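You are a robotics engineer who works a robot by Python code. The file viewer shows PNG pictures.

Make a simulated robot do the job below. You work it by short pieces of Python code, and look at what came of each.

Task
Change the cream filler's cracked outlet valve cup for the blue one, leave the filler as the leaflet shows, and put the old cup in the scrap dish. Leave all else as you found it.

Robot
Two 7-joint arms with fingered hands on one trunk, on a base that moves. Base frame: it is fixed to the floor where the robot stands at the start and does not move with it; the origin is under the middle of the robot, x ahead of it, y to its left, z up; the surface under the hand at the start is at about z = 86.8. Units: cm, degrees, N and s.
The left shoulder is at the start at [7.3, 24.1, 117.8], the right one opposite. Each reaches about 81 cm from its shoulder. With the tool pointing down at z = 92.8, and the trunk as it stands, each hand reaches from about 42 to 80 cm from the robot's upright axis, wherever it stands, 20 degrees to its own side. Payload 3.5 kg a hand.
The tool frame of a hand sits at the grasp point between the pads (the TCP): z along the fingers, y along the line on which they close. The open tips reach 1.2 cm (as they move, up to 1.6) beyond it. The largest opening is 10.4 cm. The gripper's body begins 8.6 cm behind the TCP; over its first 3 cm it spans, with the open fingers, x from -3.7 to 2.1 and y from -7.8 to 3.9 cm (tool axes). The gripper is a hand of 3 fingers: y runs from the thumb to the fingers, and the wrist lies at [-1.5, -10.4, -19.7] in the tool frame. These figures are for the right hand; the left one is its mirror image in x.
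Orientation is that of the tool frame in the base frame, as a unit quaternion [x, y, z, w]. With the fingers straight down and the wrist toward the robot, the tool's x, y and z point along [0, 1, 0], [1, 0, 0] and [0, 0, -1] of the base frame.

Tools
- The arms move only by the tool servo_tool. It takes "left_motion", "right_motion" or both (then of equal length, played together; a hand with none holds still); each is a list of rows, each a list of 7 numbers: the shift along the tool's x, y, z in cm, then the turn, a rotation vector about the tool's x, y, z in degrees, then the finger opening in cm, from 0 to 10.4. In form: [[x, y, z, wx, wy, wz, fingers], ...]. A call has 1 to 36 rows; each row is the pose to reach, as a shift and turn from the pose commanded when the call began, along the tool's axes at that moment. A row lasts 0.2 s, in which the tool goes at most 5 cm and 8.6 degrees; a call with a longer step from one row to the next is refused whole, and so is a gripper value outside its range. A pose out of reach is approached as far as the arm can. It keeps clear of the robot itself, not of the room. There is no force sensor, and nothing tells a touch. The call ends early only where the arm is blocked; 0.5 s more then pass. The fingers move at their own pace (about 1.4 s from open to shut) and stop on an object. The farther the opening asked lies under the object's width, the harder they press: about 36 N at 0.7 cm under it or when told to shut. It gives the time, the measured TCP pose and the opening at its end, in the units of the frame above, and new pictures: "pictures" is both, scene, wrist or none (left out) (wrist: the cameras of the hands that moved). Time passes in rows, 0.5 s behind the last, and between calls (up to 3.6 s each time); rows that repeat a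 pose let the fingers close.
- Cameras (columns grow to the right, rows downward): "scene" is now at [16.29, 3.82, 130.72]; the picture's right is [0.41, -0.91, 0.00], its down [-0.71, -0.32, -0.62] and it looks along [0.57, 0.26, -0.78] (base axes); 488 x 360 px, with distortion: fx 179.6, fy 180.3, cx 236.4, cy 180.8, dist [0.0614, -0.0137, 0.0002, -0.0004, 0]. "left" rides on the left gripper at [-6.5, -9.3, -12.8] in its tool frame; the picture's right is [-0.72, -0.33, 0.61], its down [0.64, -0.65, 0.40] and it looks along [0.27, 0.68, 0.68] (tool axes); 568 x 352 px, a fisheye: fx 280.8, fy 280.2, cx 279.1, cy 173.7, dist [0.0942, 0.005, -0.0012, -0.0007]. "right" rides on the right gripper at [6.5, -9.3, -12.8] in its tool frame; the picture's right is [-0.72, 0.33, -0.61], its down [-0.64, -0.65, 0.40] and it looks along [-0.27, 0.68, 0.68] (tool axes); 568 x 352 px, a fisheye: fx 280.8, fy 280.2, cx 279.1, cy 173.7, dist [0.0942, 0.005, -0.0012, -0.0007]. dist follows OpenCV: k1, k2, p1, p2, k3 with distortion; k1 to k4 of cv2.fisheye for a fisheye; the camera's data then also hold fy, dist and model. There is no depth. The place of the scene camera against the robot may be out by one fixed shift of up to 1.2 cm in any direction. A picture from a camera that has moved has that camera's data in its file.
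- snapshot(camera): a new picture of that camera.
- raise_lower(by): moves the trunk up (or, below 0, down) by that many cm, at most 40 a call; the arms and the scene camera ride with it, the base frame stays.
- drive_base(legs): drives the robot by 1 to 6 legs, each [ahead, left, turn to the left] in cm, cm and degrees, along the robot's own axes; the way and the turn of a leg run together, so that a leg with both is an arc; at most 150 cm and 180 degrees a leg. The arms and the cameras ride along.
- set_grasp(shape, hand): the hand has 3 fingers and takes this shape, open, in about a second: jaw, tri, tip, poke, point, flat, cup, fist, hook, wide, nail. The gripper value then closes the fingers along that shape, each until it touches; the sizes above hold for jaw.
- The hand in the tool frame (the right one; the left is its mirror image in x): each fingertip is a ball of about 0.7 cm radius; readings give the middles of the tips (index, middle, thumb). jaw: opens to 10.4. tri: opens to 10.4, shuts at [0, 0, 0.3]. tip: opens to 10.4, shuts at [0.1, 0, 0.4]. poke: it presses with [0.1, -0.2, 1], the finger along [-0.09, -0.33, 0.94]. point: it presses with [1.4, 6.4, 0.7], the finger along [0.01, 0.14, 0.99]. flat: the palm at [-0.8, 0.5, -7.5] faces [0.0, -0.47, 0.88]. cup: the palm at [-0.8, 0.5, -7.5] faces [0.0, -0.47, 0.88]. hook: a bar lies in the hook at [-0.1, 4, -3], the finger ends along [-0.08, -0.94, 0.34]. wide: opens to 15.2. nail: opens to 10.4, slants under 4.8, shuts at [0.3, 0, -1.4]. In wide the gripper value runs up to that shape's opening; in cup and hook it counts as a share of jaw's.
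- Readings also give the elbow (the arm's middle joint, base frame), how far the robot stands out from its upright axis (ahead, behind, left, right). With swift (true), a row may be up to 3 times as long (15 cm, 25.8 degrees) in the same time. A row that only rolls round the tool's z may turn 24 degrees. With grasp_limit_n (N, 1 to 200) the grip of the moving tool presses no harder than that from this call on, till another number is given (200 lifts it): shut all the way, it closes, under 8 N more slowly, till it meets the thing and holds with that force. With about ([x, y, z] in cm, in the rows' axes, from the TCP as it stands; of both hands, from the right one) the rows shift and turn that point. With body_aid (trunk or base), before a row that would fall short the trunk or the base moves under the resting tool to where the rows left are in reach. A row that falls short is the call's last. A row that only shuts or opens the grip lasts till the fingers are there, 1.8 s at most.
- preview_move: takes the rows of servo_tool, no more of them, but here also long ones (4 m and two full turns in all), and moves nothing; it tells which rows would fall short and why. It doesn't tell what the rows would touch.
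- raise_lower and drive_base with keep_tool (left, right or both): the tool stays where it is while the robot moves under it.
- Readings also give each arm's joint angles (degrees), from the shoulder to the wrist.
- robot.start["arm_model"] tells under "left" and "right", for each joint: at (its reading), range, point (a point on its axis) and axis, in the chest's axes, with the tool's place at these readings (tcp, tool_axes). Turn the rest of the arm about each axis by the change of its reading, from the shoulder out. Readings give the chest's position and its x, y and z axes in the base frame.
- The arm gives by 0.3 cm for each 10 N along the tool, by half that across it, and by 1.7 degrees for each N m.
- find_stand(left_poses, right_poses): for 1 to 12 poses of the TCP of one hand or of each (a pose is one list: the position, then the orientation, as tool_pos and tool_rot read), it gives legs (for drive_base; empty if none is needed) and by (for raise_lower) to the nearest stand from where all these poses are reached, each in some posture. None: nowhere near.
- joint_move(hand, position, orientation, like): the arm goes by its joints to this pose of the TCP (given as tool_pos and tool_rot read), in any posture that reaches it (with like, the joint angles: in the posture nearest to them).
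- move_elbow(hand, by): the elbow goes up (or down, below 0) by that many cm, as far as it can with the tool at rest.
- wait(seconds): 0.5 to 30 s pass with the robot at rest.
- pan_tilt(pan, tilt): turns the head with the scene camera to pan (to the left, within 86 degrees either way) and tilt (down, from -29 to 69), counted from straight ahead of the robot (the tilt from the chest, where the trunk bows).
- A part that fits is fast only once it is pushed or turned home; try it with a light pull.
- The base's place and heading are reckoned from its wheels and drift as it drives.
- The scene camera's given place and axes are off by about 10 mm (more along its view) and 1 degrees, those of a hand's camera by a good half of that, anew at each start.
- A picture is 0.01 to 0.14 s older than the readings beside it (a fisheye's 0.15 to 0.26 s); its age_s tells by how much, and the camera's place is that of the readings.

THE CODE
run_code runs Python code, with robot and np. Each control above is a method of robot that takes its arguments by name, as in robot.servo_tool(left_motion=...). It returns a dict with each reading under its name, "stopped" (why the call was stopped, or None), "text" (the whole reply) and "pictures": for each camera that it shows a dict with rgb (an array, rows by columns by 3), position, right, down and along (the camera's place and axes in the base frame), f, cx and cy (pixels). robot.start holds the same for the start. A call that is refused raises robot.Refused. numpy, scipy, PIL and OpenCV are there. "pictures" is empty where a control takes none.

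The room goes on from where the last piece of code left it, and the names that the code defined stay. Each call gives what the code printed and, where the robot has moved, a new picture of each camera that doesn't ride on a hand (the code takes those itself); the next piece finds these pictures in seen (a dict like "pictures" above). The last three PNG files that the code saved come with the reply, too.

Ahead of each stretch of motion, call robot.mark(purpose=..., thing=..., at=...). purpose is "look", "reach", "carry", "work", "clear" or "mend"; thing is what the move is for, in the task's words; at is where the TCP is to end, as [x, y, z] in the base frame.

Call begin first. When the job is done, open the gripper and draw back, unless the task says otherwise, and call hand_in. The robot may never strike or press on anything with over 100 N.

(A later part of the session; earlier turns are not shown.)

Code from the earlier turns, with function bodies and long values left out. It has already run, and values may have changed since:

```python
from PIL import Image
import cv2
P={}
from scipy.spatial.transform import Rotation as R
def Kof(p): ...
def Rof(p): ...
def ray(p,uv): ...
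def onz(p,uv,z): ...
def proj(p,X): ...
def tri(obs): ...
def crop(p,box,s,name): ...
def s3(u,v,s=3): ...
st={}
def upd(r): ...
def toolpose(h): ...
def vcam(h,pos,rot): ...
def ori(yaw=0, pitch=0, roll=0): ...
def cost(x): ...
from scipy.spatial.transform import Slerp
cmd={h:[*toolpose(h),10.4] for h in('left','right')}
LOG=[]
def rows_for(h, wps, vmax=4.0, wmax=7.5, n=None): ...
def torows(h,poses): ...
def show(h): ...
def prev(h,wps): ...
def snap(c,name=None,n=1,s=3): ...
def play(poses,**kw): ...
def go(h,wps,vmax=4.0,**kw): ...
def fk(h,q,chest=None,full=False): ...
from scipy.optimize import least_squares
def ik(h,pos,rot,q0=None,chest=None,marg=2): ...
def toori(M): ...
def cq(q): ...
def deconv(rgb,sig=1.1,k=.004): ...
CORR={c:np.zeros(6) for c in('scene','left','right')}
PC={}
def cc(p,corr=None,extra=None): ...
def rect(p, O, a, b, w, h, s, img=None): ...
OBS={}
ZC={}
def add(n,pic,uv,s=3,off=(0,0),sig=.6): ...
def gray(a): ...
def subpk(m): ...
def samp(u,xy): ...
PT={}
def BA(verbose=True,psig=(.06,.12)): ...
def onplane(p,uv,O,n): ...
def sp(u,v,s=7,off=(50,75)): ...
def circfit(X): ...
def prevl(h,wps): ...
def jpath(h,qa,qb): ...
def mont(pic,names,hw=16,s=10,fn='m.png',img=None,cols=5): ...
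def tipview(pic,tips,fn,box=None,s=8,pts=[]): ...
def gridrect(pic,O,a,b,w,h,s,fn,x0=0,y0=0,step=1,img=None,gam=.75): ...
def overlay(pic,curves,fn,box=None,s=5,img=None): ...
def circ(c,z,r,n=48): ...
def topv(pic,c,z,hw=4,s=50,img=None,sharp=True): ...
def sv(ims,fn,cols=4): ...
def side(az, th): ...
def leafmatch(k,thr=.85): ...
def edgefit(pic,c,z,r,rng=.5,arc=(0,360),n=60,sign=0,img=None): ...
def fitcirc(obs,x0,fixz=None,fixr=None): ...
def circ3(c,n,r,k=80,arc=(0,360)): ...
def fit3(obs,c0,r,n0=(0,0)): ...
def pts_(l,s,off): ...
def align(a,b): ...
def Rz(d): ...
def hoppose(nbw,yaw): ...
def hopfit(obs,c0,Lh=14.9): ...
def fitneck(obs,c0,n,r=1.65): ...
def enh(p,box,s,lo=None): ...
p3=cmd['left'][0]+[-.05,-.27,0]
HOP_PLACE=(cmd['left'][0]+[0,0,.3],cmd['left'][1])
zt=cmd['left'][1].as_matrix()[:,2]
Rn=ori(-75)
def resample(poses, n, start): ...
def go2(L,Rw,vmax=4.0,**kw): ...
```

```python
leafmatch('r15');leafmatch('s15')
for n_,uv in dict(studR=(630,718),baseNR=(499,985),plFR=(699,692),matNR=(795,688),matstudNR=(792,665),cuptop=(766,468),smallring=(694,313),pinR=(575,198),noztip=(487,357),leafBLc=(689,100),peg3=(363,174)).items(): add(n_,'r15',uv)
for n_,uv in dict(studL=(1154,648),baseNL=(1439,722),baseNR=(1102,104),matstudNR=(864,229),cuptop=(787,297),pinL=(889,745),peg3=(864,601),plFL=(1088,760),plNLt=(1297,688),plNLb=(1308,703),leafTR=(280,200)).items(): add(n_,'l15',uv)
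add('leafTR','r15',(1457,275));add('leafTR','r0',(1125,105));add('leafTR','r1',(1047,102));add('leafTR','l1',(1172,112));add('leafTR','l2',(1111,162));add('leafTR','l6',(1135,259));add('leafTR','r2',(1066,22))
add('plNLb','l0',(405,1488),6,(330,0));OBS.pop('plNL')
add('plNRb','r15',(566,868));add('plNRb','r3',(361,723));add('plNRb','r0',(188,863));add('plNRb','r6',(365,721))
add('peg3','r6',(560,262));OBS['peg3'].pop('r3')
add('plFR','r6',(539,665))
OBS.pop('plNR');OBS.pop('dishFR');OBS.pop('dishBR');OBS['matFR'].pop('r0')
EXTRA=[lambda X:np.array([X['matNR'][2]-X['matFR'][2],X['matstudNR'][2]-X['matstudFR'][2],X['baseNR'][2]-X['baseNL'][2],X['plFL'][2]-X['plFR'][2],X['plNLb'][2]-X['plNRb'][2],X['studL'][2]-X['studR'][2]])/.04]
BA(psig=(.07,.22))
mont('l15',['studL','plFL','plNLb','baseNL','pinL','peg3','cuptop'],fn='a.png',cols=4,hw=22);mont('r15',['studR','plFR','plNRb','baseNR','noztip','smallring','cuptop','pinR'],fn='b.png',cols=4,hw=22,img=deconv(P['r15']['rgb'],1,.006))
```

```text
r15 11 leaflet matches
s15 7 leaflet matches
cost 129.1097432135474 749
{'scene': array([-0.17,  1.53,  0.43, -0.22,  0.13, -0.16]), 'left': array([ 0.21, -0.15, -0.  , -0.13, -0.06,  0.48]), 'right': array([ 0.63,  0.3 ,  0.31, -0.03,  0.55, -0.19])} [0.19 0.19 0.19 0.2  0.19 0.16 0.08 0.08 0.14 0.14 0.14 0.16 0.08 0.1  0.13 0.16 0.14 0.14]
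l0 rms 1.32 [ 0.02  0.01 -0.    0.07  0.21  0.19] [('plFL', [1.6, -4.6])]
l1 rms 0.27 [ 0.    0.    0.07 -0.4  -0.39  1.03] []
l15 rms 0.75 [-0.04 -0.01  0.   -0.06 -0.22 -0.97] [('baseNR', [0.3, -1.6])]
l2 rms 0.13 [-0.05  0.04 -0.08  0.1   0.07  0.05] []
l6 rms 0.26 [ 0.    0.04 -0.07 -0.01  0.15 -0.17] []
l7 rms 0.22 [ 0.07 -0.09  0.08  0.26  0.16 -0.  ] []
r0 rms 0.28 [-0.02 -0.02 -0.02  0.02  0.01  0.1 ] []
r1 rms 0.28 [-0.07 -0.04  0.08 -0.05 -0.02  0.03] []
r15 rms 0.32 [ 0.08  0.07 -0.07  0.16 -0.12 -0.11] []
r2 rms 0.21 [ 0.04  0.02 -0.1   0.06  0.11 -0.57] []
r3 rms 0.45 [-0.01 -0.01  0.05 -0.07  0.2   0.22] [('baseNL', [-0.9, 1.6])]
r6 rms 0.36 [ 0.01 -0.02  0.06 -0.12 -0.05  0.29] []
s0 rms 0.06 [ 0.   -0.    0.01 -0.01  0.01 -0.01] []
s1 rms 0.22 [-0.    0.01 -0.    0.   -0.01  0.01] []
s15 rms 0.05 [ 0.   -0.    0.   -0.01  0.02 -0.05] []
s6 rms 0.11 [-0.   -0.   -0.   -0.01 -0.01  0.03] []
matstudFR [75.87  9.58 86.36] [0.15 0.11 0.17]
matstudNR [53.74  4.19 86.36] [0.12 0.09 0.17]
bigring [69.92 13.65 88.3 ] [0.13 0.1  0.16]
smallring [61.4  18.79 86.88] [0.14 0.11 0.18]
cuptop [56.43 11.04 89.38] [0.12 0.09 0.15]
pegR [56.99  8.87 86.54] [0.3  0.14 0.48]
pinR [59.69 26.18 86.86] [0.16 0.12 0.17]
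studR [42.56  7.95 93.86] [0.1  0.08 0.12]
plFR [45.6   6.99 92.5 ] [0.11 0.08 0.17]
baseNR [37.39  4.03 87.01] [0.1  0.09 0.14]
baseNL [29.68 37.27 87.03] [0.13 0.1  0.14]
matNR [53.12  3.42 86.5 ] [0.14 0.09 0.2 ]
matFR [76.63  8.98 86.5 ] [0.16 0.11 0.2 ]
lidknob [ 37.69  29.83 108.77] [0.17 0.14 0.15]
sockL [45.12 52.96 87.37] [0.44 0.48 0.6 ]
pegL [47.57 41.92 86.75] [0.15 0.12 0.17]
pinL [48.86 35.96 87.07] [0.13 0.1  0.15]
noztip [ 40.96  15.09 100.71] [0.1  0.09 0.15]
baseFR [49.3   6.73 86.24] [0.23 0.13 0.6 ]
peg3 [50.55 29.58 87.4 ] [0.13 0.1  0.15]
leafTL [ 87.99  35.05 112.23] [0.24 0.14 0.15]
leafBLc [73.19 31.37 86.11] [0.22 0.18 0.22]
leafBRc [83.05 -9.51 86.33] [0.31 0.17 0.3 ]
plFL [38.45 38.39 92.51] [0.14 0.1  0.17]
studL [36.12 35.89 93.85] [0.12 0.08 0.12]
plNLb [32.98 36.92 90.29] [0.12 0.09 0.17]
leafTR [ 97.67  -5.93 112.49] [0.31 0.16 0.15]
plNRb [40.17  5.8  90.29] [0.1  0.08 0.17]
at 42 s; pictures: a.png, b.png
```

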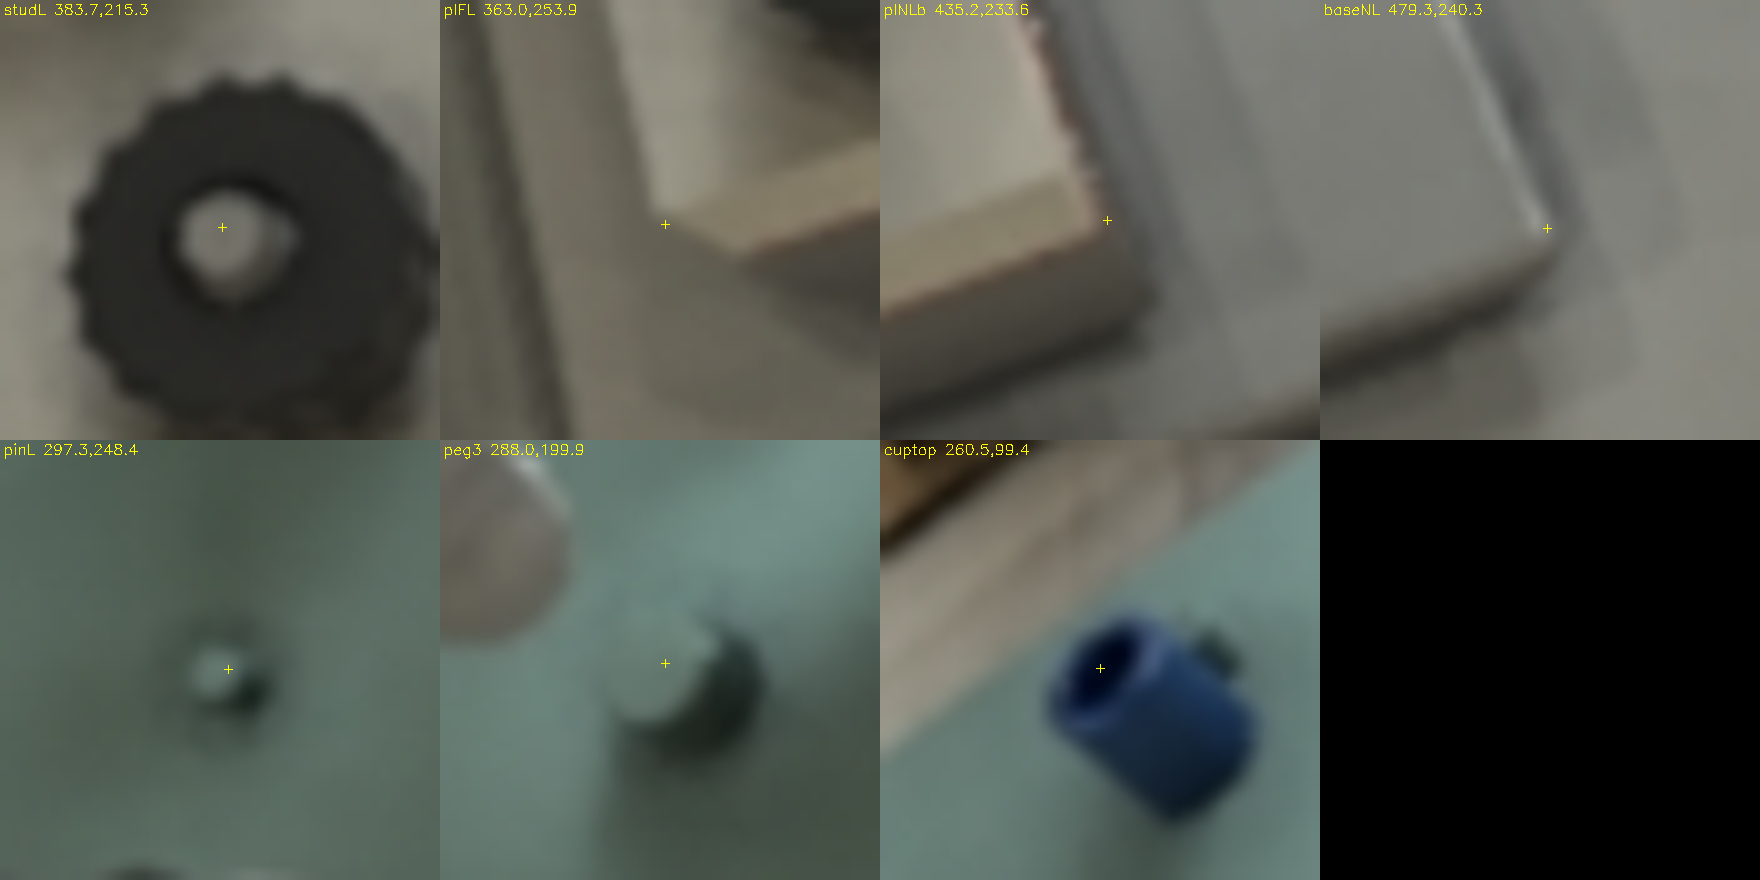

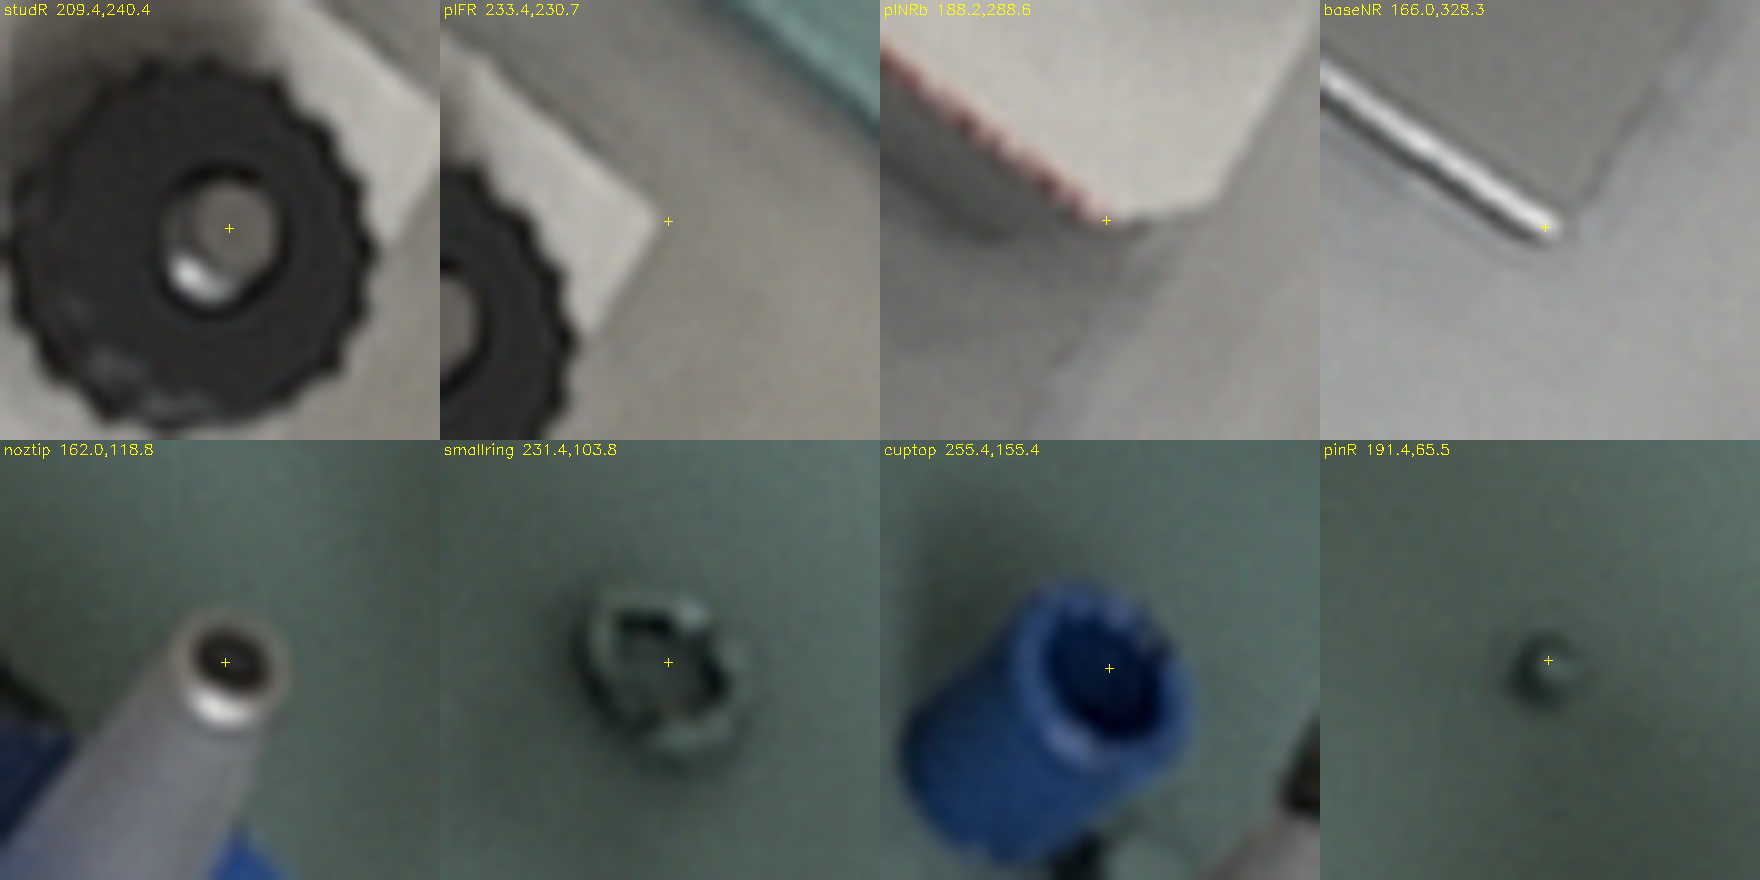

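```python
p=snap('left','l16',n=6,s=0);q=snap('right','r16',n=10,s=0)
for a_,b_ in(('l15','l16'),('r15','r16')):
    print(P[a_]['position'],P[b_]['position'],P[a_]['along'],P[b_]['along'],P[a_]['age_s'],P[b_]['age_s'])
    print(np.degrees(cv2.Rodrigues(Rof(P[a_]).T@Rof(P[b_]))[0].ravel()))
    for box in[(330,170,430,270),(90,60,190,160),(200,20,300,120)]:
        A=gray(P[a_]['rgb'])[box[1]:box[3],box[0]:box[2]];B=gray(P[b_]['rgb'])[box[1]:box[3],box[0]:box[2]]
        print(subpk(cv2.matchTemplate(B,A[8:-8,8:-8],cv2.TM_CCOEFF_NORMED))[0]-8)
print(LOG[-1])
```

```text
[ 29.88  43.15 113.84] [ 29.88  43.15 113.84] [ 0.58 -0.46 -0.68] [ 0.58 -0.46 -0.68] 0.252 0.252
[0. 0. 0.]
[-0.  0.]
[0. 0.]
[-0. -0.]
[ 32.37  11.16 112.28] [ 32.37  11.16 112.28] [ 0.73 -0.08 -0.68] [ 0.73 -0.08 -0.68] 0.228 0.228
[0. 0. 0.]
[0.   0.02]
[-0.  0.]
[-0.   -0.01]
time_s: 42.1
left_tool_pos: [40.25, 38.36, 101.02]
left_tool_rot: [0.966, 0.257, 0.004, -0.001]
left_opening: 5.54
left_shape: jaw
left_fingertips: [[-0.62, 3.53, 0.42], [1.11, 3.47, 0.41], [0.02, -3.66, 0.31]]
left_joint angles: [62.3, 93.1, -48.5, 110.9, 119.0, -66.7, -46.1]
left_elbow: [8.92, 54.5, 118.59]
right_tool_pos: [42.93, 7.31, 99.39]
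right_tool_rot: [0.608, 0.794, -0.001, 0.0]
right_opening: 5.6
right_shape: jaw
right_fingertips: [[0.55, 3.43, 0.46], [-1.08, 3.38, 0.42], [-0.03, -3.59, 0.29]]
right_joint angles: [92.5, 5.5, -81.1, 111.2, 49.8, -97.9, 83.8]
right_elbow: [37.78, -24.27, 114.58]
left joints allow a turn about the tool's z of: [150.0, -110.0]
right joints allow a turn about the tool's z of: [90.0, -180.0]
trunk travel left (down, up): [-27.0, 48.4]
robot x, y, heading: [0.24, -0.05, -0.1]
stands out: [49.9, 24.0, 60.2, 30.5]
chest position: [5.46, 0.08, 117.7]
chest axes: [[0.9884, 0.0, -0.1518], [0.0001, 1.0, 0.0001], [0.1518, -0.0001, 0.9884]]
head pan, tilt: [24.4, 51.5]
at 42 s; pictures: none, as the robot has not moved
```

```python
r=upd(robot.wait(seconds=.5));show('left');show('right')
p=snap('left','l16',n=6,s=0);q=snap('right','r16',n=10,s=0)
def cmpp(a_,b_):
    print(P[b_]['position']-P[a_]['position'],np.degrees(cv2.Rodrigues(Rof(P[a_]).T@Rof(P[b_]))[0].ravel()))
    for box in[(330,170,430,270),(90,60,190,160),(200,20,300,120)]:
        A=gray(P[a_]['rgb'])[box[1]:box[3],box[0]:box[2]];B=gray(P[b_]['rgb'])[box[1]:box[3],box[0]:box[2]]
        print(subpk(cv2.matchTemplate(B,A[12:-12,12:-12],cv2.TM_CCOEFF_NORMED))[0]-12)
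cmpp('l15','l16');cmpp('r15','r16')
```

```text
left pos [ 40.23  38.4  100.96] err [ 0.23 -0.1  -0.04] rerr [ 0.06 -0.22  0.02] open 5.53 J [62.3, 93.0, -48.6, 110.8, 119.1, -66.7, -46.1]
right pos [42.93  7.33 99.38] err [-0.07  0.03 -0.12] rerr [-0.09  0.07  0.11] open 5.6 J [92.4, 5.5, -81.1, 111.2, 49.8, -97.9, 83.8]
[ 0.03  0.03 -0.05] [ 0.06  0.08 -0.2 ]
[-5.24 -3.29]
[-3.59  3.85]
[-4.92  1.39]
[ 0.    0.02 -0.01] [ 0.01 -0.01 -0.03]
[-0.06 -0.13]
[0.47 0.55]
[-0.3  -0.35]
at 43 s; pictures: scene
```

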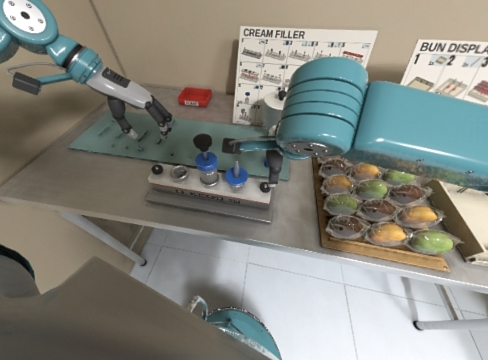

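```python
def transfer(a_,b_,hw=7,sr=12):
    A=cv2.copyMakeBorder(gray(P[a_]['rgb']),30,30,30,30,cv2.BORDER_REPLICATE);B=cv2.copyMakeBorder(gray(P[b_]['rgb']),30,30,30,30,cv2.BORDER_REPLICATE)
    for n_,o_ in OBS.items():
        if a_ in o_:
            u,v,s=o_[a_];x,y=int(round(u))+30,int(round(v))+30
            pk,vv=subpk(cv2.matchTemplate(B[y-hw-sr:y+hw+sr+1,x-hw-sr:x+hw+sr+1],A[y-hw:y+hw+1,x-hw:x+hw+1],cv2.TM_CCOEFF_NORMED))
            if vv>.85: o_[b_]=(u+pk[0]-sr,v+pk[1]-sr,s)
            del o_[a_]
transfer('l15','l16');transfer('r15','r16')
OBS['plFL'].pop('l0')
LOOSE={'r1':5,'r2':4,'r3':4,'l1':5,'l2':3,'l6':3,'l7':4}
import inspect
def BA(verbose=True,psig=(.06,.13)):
    names=[n for n in OBS if len(OBS[n])>=2];pics=sorted({k for n in names for k in OBS[n]});cams=['scene','left','right']
    X0=np.array([PT[n] if n in PT else tri([(cc(k),v[:2]) for k,v in OBS[n].items()])[0] for n in names])
    x0=np.r_[np.concatenate([CORR[c] for c in cams]),np.concatenate([PC.get(k,np.zeros(6)) for k in pics]),X0.ravel()]
    no=18+6*len(pics)
    idx={k:[i for i,n in enumerate(names) if k in OBS[n]] for k in pics};ob={k:np.array([OBS[names[i]][k] for i in idx[k]]) for k in pics}
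    def f(x,det=False):
        co={c:x[6*i:6*i+6] for i,c in enumerate(cams)};X=x[no:].reshape(-1,3);out=[];D={}
        for j,k in enumerate(pics):
            ex=x[18+6*j:24+6*j];d=proj(cc(k,co,ex),X[idx[k]]).reshape(-1,2)-ob[k][:,:2];D[k]=d
            w=d/ob[k][:,2:];w=w/(1+(w**2).sum(1,keepdims=True)/9)**.25
            out+=[w.ravel(),ex/np.repeat(psig,3)/LOOSE.get(k,1)]
        if det: return D
        out+=[co['scene']/[.9,.9,1.3,.7,.7,.7],co['left']/[.4,.4,.5,.45,.45,.45],co['right']/[.4,.4,.5,.45,.45,.45]]
        out.append([(X[names.index(n)][2]-z)/s for n,(z,s) in ZC.items() if n in names])
        for g in EXTRA: out.append(np.atleast_1d(g({n:X[i] for i,n in enumerate(names)})))
        return np.concatenate(out)
    s=least_squares(f,x0,max_nfev=15);x=s.x
    for i,c in enumerate(cams):CORR[c]=x[6*i:6*i+6]
    for j,k in enumerate(pics):PC[k]=x[18+6*j:24+6*j]
    for i,n in enumerate(names):PT[n]=x[no+3*i:no+3*i+3]
    C=np.sqrt(np.diag(np.linalg.inv(s.jac.T@s.jac)))
    print('cost',s.cost,len(s.fun));print(CORR,C[:18])
    D=f(x,True)
    for k in pics:
        print(k,'rms %.2f'%np.sqrt((D[k]**2).mean()),PC[k],[(names[i],d.round(1).tolist()) for i,d,o in zip(idx[k],D[k],ob[k]) if np.abs(d).max()>2.5*o[2]])
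    if verbose:
        for i,n in enumerate(names):
            if not n.startswith(('lf','a_','leaf')):print(n,PT[n],C[no+3*i:no+3*i+3])
EXTRA=[lambda X:np.array([X['matNR'][2]-X['matFR'][2],X['matstudNR'][2]-X['matstudFR'][2],X['baseNR'][2]-X['baseNL'][2],X['plNLb'][2]-X['plNRb'][2],X['studL'][2]-X['studR'][2]])/.04]
BA()
SR=PT['studR'].copy();SL=PT['studL'].copy();ax=SL-SR;ax[2]=0;print(np.linalg.norm(ax));ax/=np.linalg.norm(ax);fw=np.array([ax[1],-ax[0],0]);YAW=np.degrees(np.arctan2(fw[1],fw[0]));print(YAW)
cv=lambda S_:[circ(S_,S_[2],.35,20),circ(S_,S_[2]-.5,1.35,40),circ(S_,S_[2]-1.7,1.35,40)]
Image.fromarray(np.hstack([overlay('l16',cv(SL),None,(345,180,445,260),9),overlay('r16',cv(SR),None,(160,210,260,290),9,img=deconv(P['r16']['rgb'],1,.006))])).save('a.png')
```

```text
cost 72.87934975169921 744
{'scene': array([ 0.01,  1.55,  0.44, -0.09,  0.01, -0.2 ]), 'left': array([ 0.46, -0.11, -0.08,  0.18, -0.14,  0.5 ]), 'right': array([ 0.74,  0.35,  0.28,  0.11,  0.47, -0.04])} [0.2  0.21 0.21 0.2  0.19 0.15 0.1  0.1  0.15 0.17 0.16 0.18 0.11 0.13 0.14 0.18 0.14 0.15]
l0 rms 0.21 [-0.01  0.    0.01  0.02  0.01  0.03] []
l1 rms 0.25 [ 0.18 -0.06  0.17 -0.58 -0.61  1.13] []
l16 rms 0.65 [ 0.01 -0.   -0.01  0.04 -0.   -0.02] [('cuptop', [-1.8, 1.3])]
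l2 rms 0.15 [-0.05 -0.02 -0.04 -0.11  0.04  0.04] []
l6 rms 0.30 [ 0.06  0.14 -0.04 -0.1   0.05 -0.12] []
l7 rms 0.24 [ 0.09 -0.19  0.11 -0.02  0.   -0.08] []
r0 rms 0.29 [-0.01 -0.02  0.    0.03  0.01 -0.02] []
r1 rms 0.26 [-0.15 -0.13  0.02 -0.15  0.04 -0.1 ] []
r16 rms 0.34 [ 0.04  0.04 -0.04  0.06  0.01 -0.02] [('studR', [-0.3, 1.5])]
r2 rms 0.23 [ 0.   -0.06 -0.19  0.    0.07 -0.71] []
r3 rms 0.40 [-0.08  0.03  0.06 -0.02  0.33  0.06] []
r6 rms 0.29 [-0.   -0.    0.05 -0.07 -0.01  0.08] []
s0 rms 0.06 [ 0.   -0.    0.01 -0.    0.   -0.  ] []
s1 rms 0.22 [ 0.    0.01 -0.    0.01 -0.01  0.02] []
s15 rms 0.05 [-0.   -0.    0.    0.    0.01 -0.03] []
s6 rms 0.10 [-0.    0.   -0.01 -0.01 -0.    0.01] []
matstudFR [75.86  9.62 86.44] [0.18 0.14 0.2 ]
matstudNR [53.82  4.2  86.43] [0.13 0.11 0.19]
bigring [69.82 13.62 88.59] [0.16 0.12 0.2 ]
smallring [61.36 18.76 87.09] [0.15 0.12 0.21]
cuptop [56.39 11.01 89.61] [0.13 0.1  0.18]
pegR [56.97  8.86 86.73] [0.3  0.15 0.49]
pinR [59.62 26.09 87.12] [0.16 0.13 0.2 ]
studR [42.57  7.89 94.03] [0.1  0.09 0.15]
plFR [45.66  6.96 92.51] [0.11 0.1  0.19]
baseNR [37.42  3.98 87.32] [0.1  0.1  0.16]
baseNL [29.68 37.05 87.34] [0.11 0.1  0.16]
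matNR [53.11  3.41 86.67] [0.15 0.11 0.21]
matFR [76.58  9.   86.67] [0.19 0.15 0.22]
lidknob [ 37.62  29.6  108.94] [0.18 0.16 0.18]
sockL [44.94 52.61 87.73] [0.44 0.48 0.6 ]
pegL [47.46 41.74 87.01] [0.14 0.13 0.19]
pinL [48.75 35.8  87.34] [0.12 0.1  0.17]
noztip [ 40.96  14.96 100.87] [0.1  0.1  0.17]
baseFR [49.3   6.71 86.44] [0.23 0.14 0.6 ]
peg3 [50.41 29.43 87.67] [0.12 0.11 0.17]
studL [36.1  35.72 94.01] [0.1  0.09 0.15]
plNLb [32.95 36.72 90.54] [0.11 0.1  0.19]
plNRb [40.2   5.73 90.55] [0.1  0.1  0.18]
28.577251149572174
13.092489625133306
at 43 s; pictures: a.png
```

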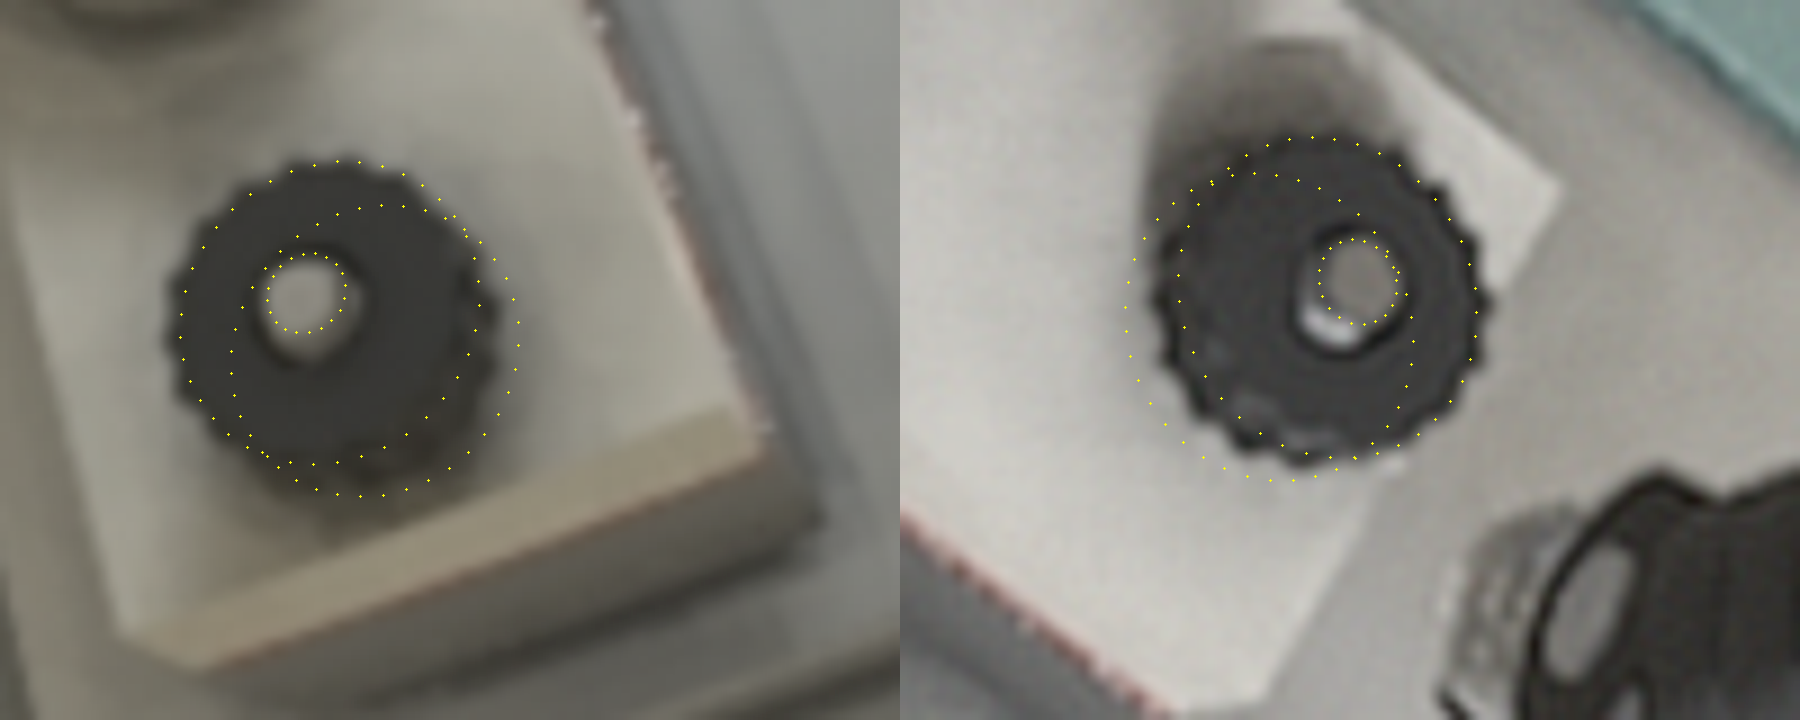

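```python
P['r6']['tool']=(np.array([45.45,2.98,106.02]),ori(50))
tp,tr=P['r6']['tool'];M=tr.as_matrix()
a_=gridrect('l6',tp+M[:,0]*1.2,-M[:,1],M[:,2],16,14,55,None,-8.5,-11)
b_=gridrect('s6',tp+M[:,0]*1.2,-M[:,1],M[:,2],16,14,55,None,-8.5,-11)
sv([a_,b_],'a.png')
CEN=(SR+SL)/2
NOZ=CEN-ax*7.05;print(NOZ,PT['noztip'])
for z in(95.5,96,96.5):
    print(z,fitcirc([('r16',edgefit('r16',NOZ,96,2.65,rng=.7,arc=(0,360)))],[41,15,96,2.6],fixz=z),fitcirc([('r6',edgefit('r6',NOZ,96,2.65,rng=.7,arc=(0,360)))],[41,15,96,2.6],fixz=z))
HS=CEN+ax*7.75
sv([topv('l16',HS,93.5),topv('s6',HS,93.5),topv('r16',NOZ,96),topv('r6',NOZ,96)],'b.png')
```

```text
[40.93 14.94 94.02] [ 40.96  14.96 100.87]
95.5 (array([41.15, 15.04, 96.  ,  2.88]), np.float64(0.02283854113021011)) (array([41.07, 15.3 , 96.  ,  2.88]), np.float64(0.04475075221342917))
96 (array([40.9 , 14.91, 96.  ,  2.8 ]), np.float64(0.02209090148403403)) (array([40.95, 14.97, 96.  ,  2.82]), np.float64(0.04380124663357132))
96.5 (array([40.65, 14.77, 96.  ,  2.71]), np.float64(0.02136310064826441)) (array([40.83, 14.63, 96.  ,  2.76]), np.float64(0.04289037052896627))
at 43 s; pictures: a.png, b.png
```

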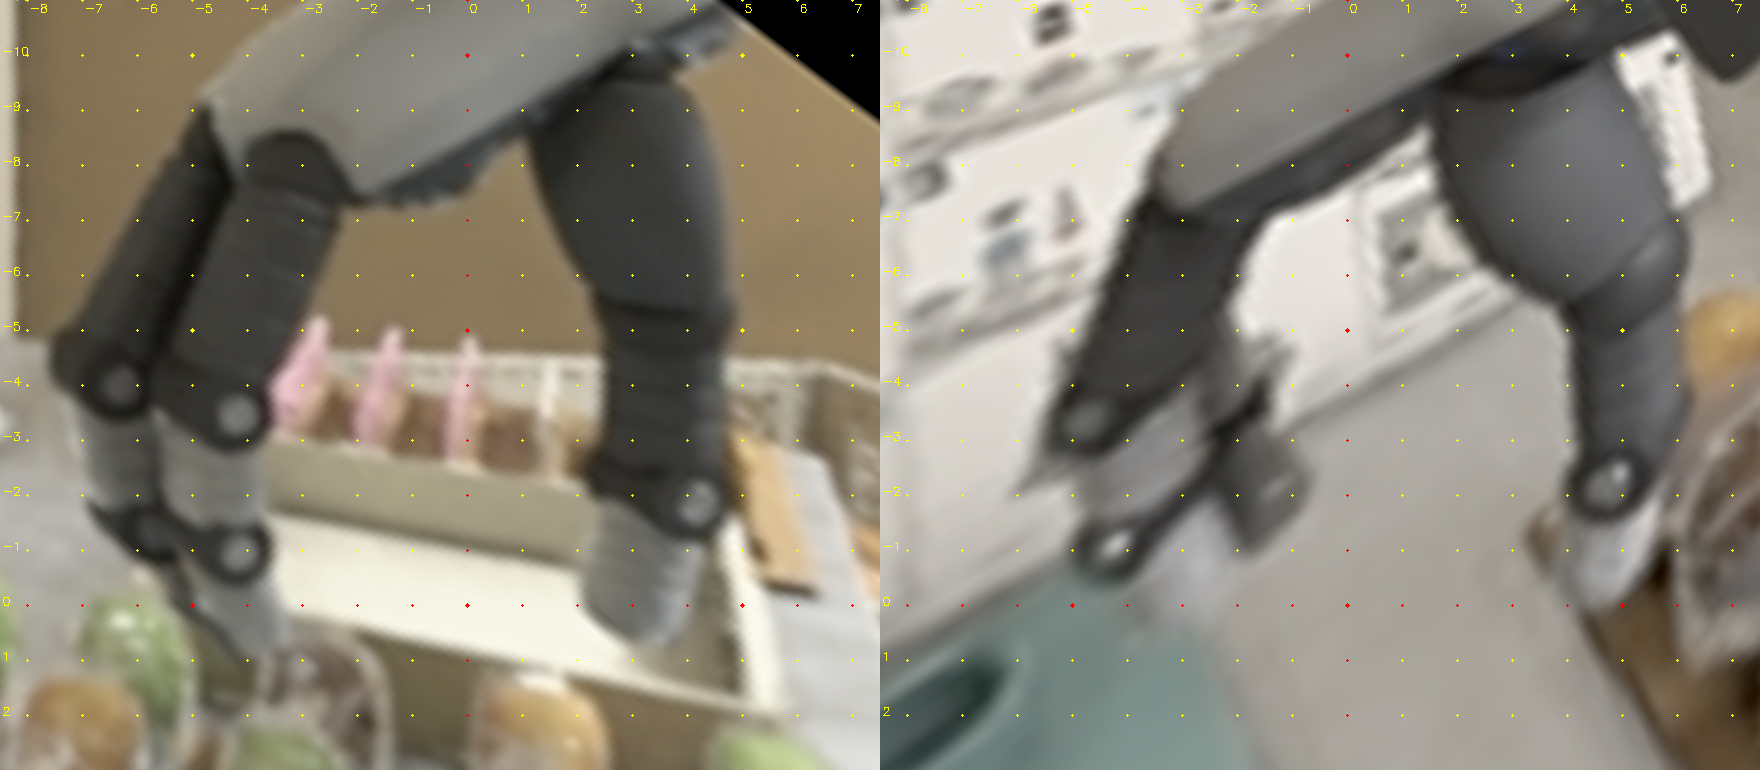

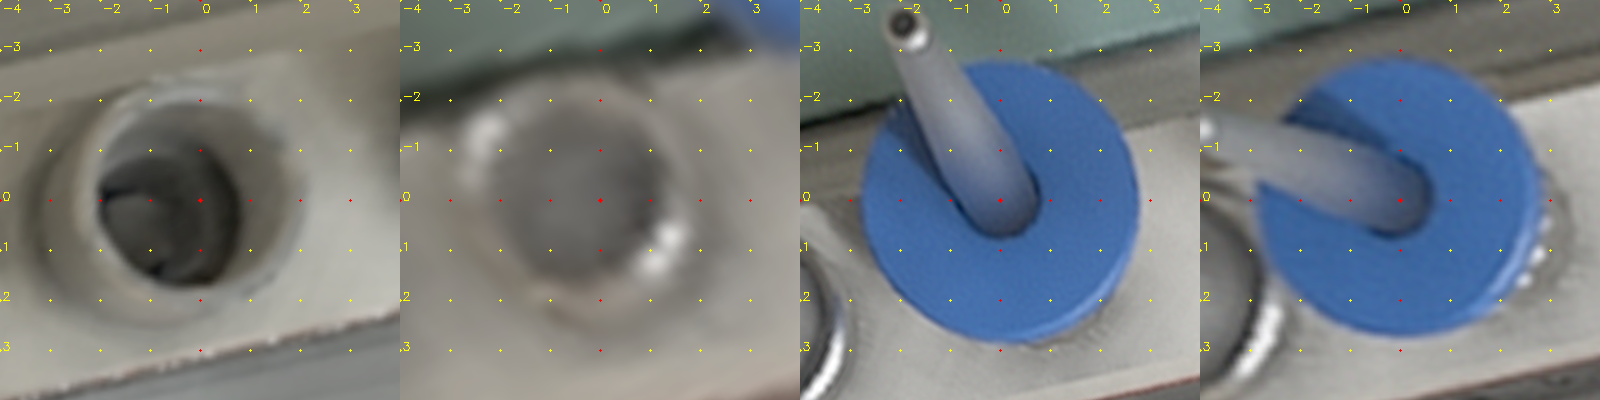

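```python
OFF={'right':np.array([-.15,0,0]),'left':np.array([.15,0,0])}
NUT={'right':SR[:2].copy(),'left':SL[:2].copy()}
def npose(h,psi,z,c=None):
    c=NUT[h] if c is None else c;r=ori(psi);return np.array([c[0],c[1],z])-r.apply(OFF[h]),r
def hold(k=2): return [(None,None,None)]*k
go2([(*npose('left',-160,96.2),4.2),(*npose('left',-160,93.7),4.2,.9)]+hold(2),[(*npose('right',-18,96.2),4.2,.3),(*npose('right',-18,93.7),4.2,.9)]+hold(2))
print(st['left_fingertips'],st['right_fingertips'],st['left_elbow'])
snap('left','l17',n=6,s=0);snap('right','r17',n=10,s=0);snap('scene','s17',n=6,s=0)
Image.fromarray(np.hstack([overlay('l17',cv(SL),None,(230,160,380,310),6),overlay('r17',cv(SR),None,(180,160,330,310),6)])).save('a.png')
crop(P['s17'],(100,100,320,240),7,'b.png')
```

```text
left pos [36.04 35.8  93.77] err [-0.   -0.06  0.07] rerr [-0.16 -0.03 -0.05] open 4.26 J [78.2, 66.5, -71.1, 100.3, 113.3, -112.6, -121.0]
right pos [42.63  8.1  93.82] err [0.01 0.07 0.12] rerr [0.35 0.11 0.02] open 4.29 J [95.3, -6.6, -94.5, 98.8, 54.6, -106.2, 120.0]
[[-0.64, 2.82, 0.34], [1.04, 2.76, 0.48], [-0.01, -2.89, 0.34]] [[0.55, 2.93, 0.36], [-1.05, 2.79, 0.4], [-0.02, -2.87, 0.27]] [21.71, 50.3, 112.91]
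at 47 s; pictures: scene, a.png, b.png
```

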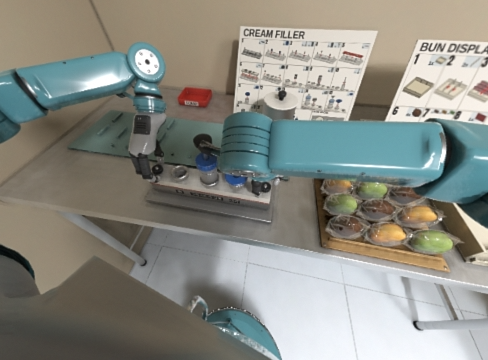

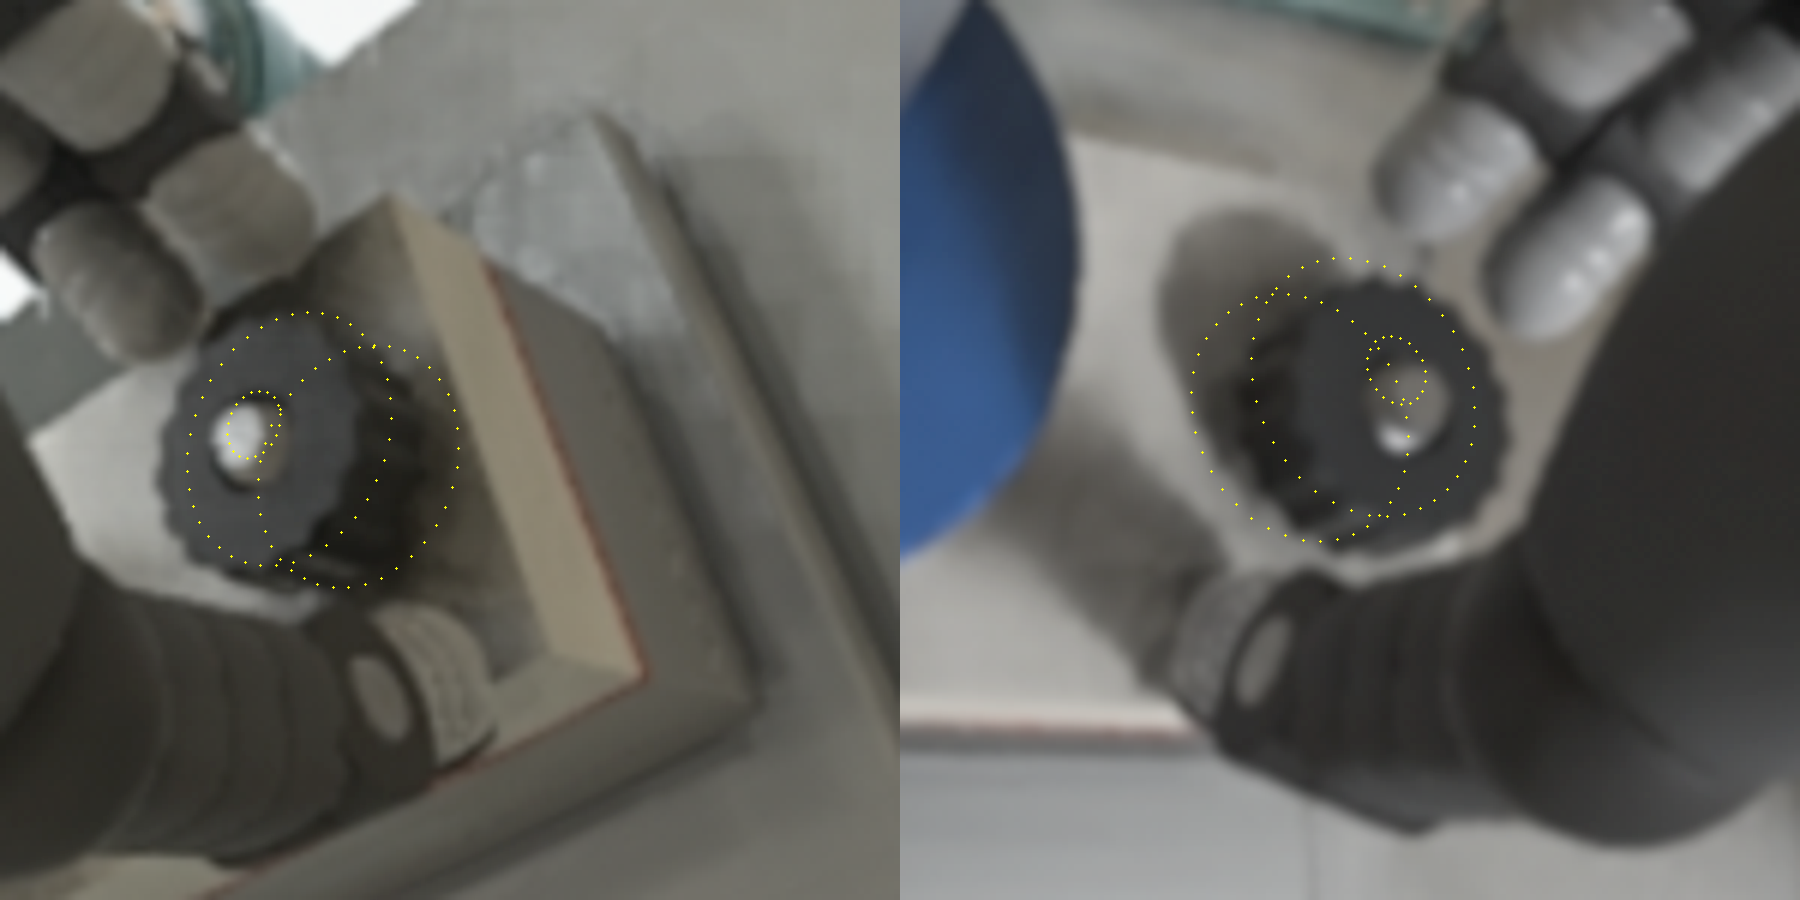

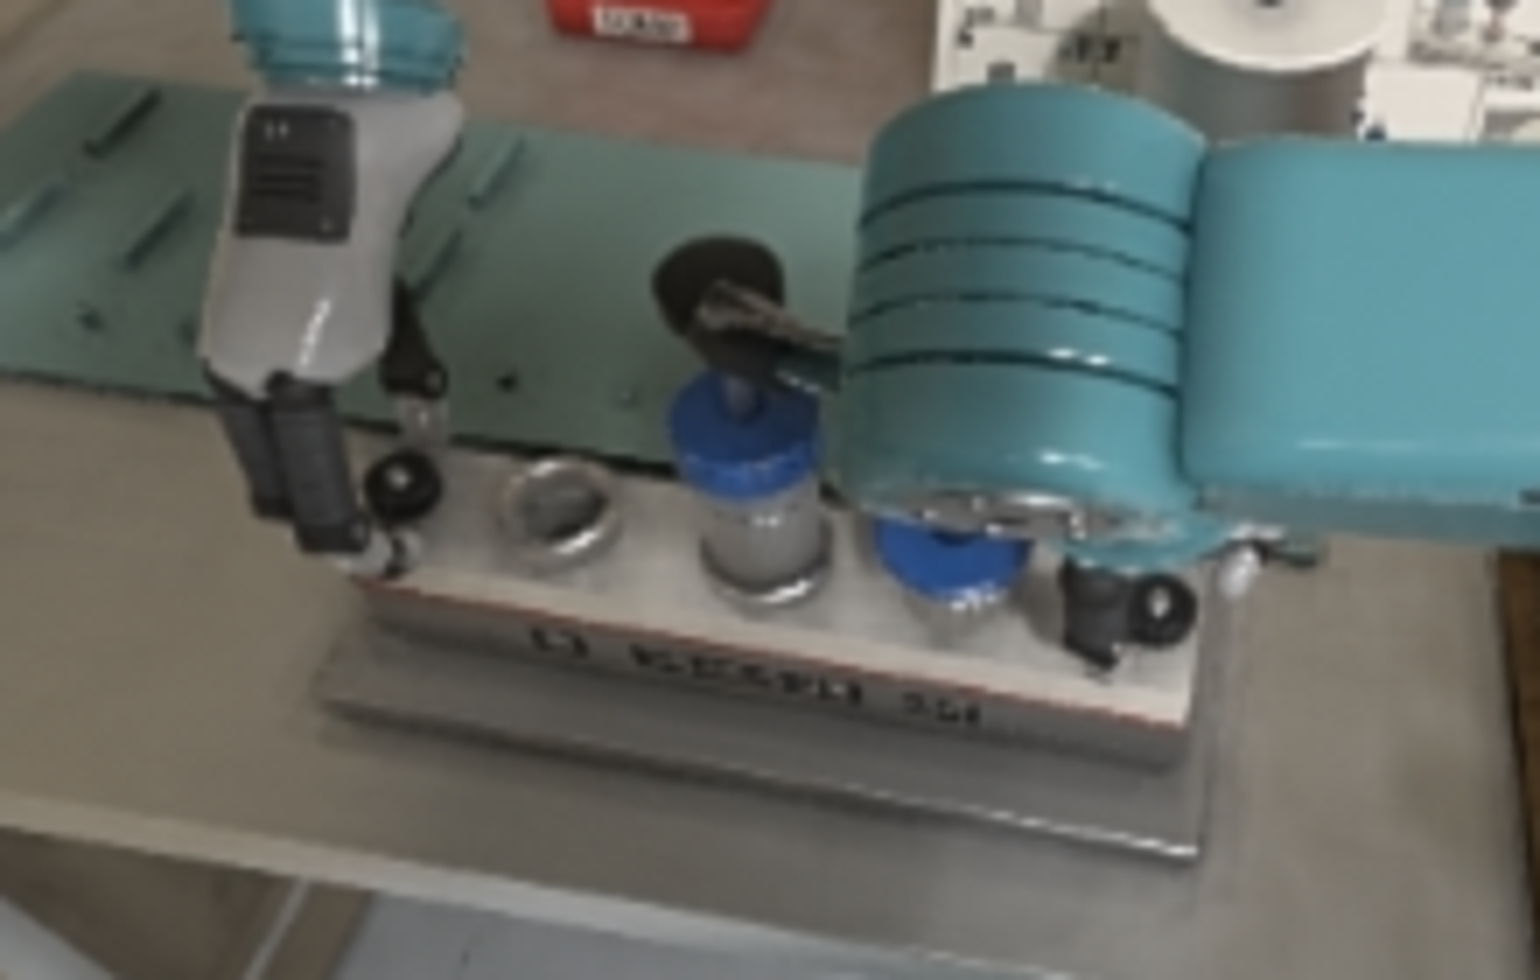

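```python
add('studL','l17',(237,439),6,(230,160));add('studR','r17',(518,398),6,(180,160))
add('plNLt','l17',(388,193),6,(230,160));add('plFL','l17',(552,651),6,(230,160));add('plFLb','l17',(647,680),6,(230,160));add('baseNL','l17',(590,108),6,(230,160))
add('plFL','l16',(122,635),9,(345,180));add('plFLb','l16',(195,670),9,(345,180));add('plNLt','l16',(732,402),9,(345,180));add('plNLb','l16',(769,455),9,(345,180));add('studL','l16',(303,300),9,(345,180))
add('studR','r16',(1363-900,278),9,(160,210));add('plFR','r16',(1562-900,187),9,(160,210))
crop(P['r17'],(0,0,568,352),3,'a.png');crop(P['l17'],(0,0,568,352),3,'b.png')
```

```text
at 47 s; pictures: a.png, b.png
```

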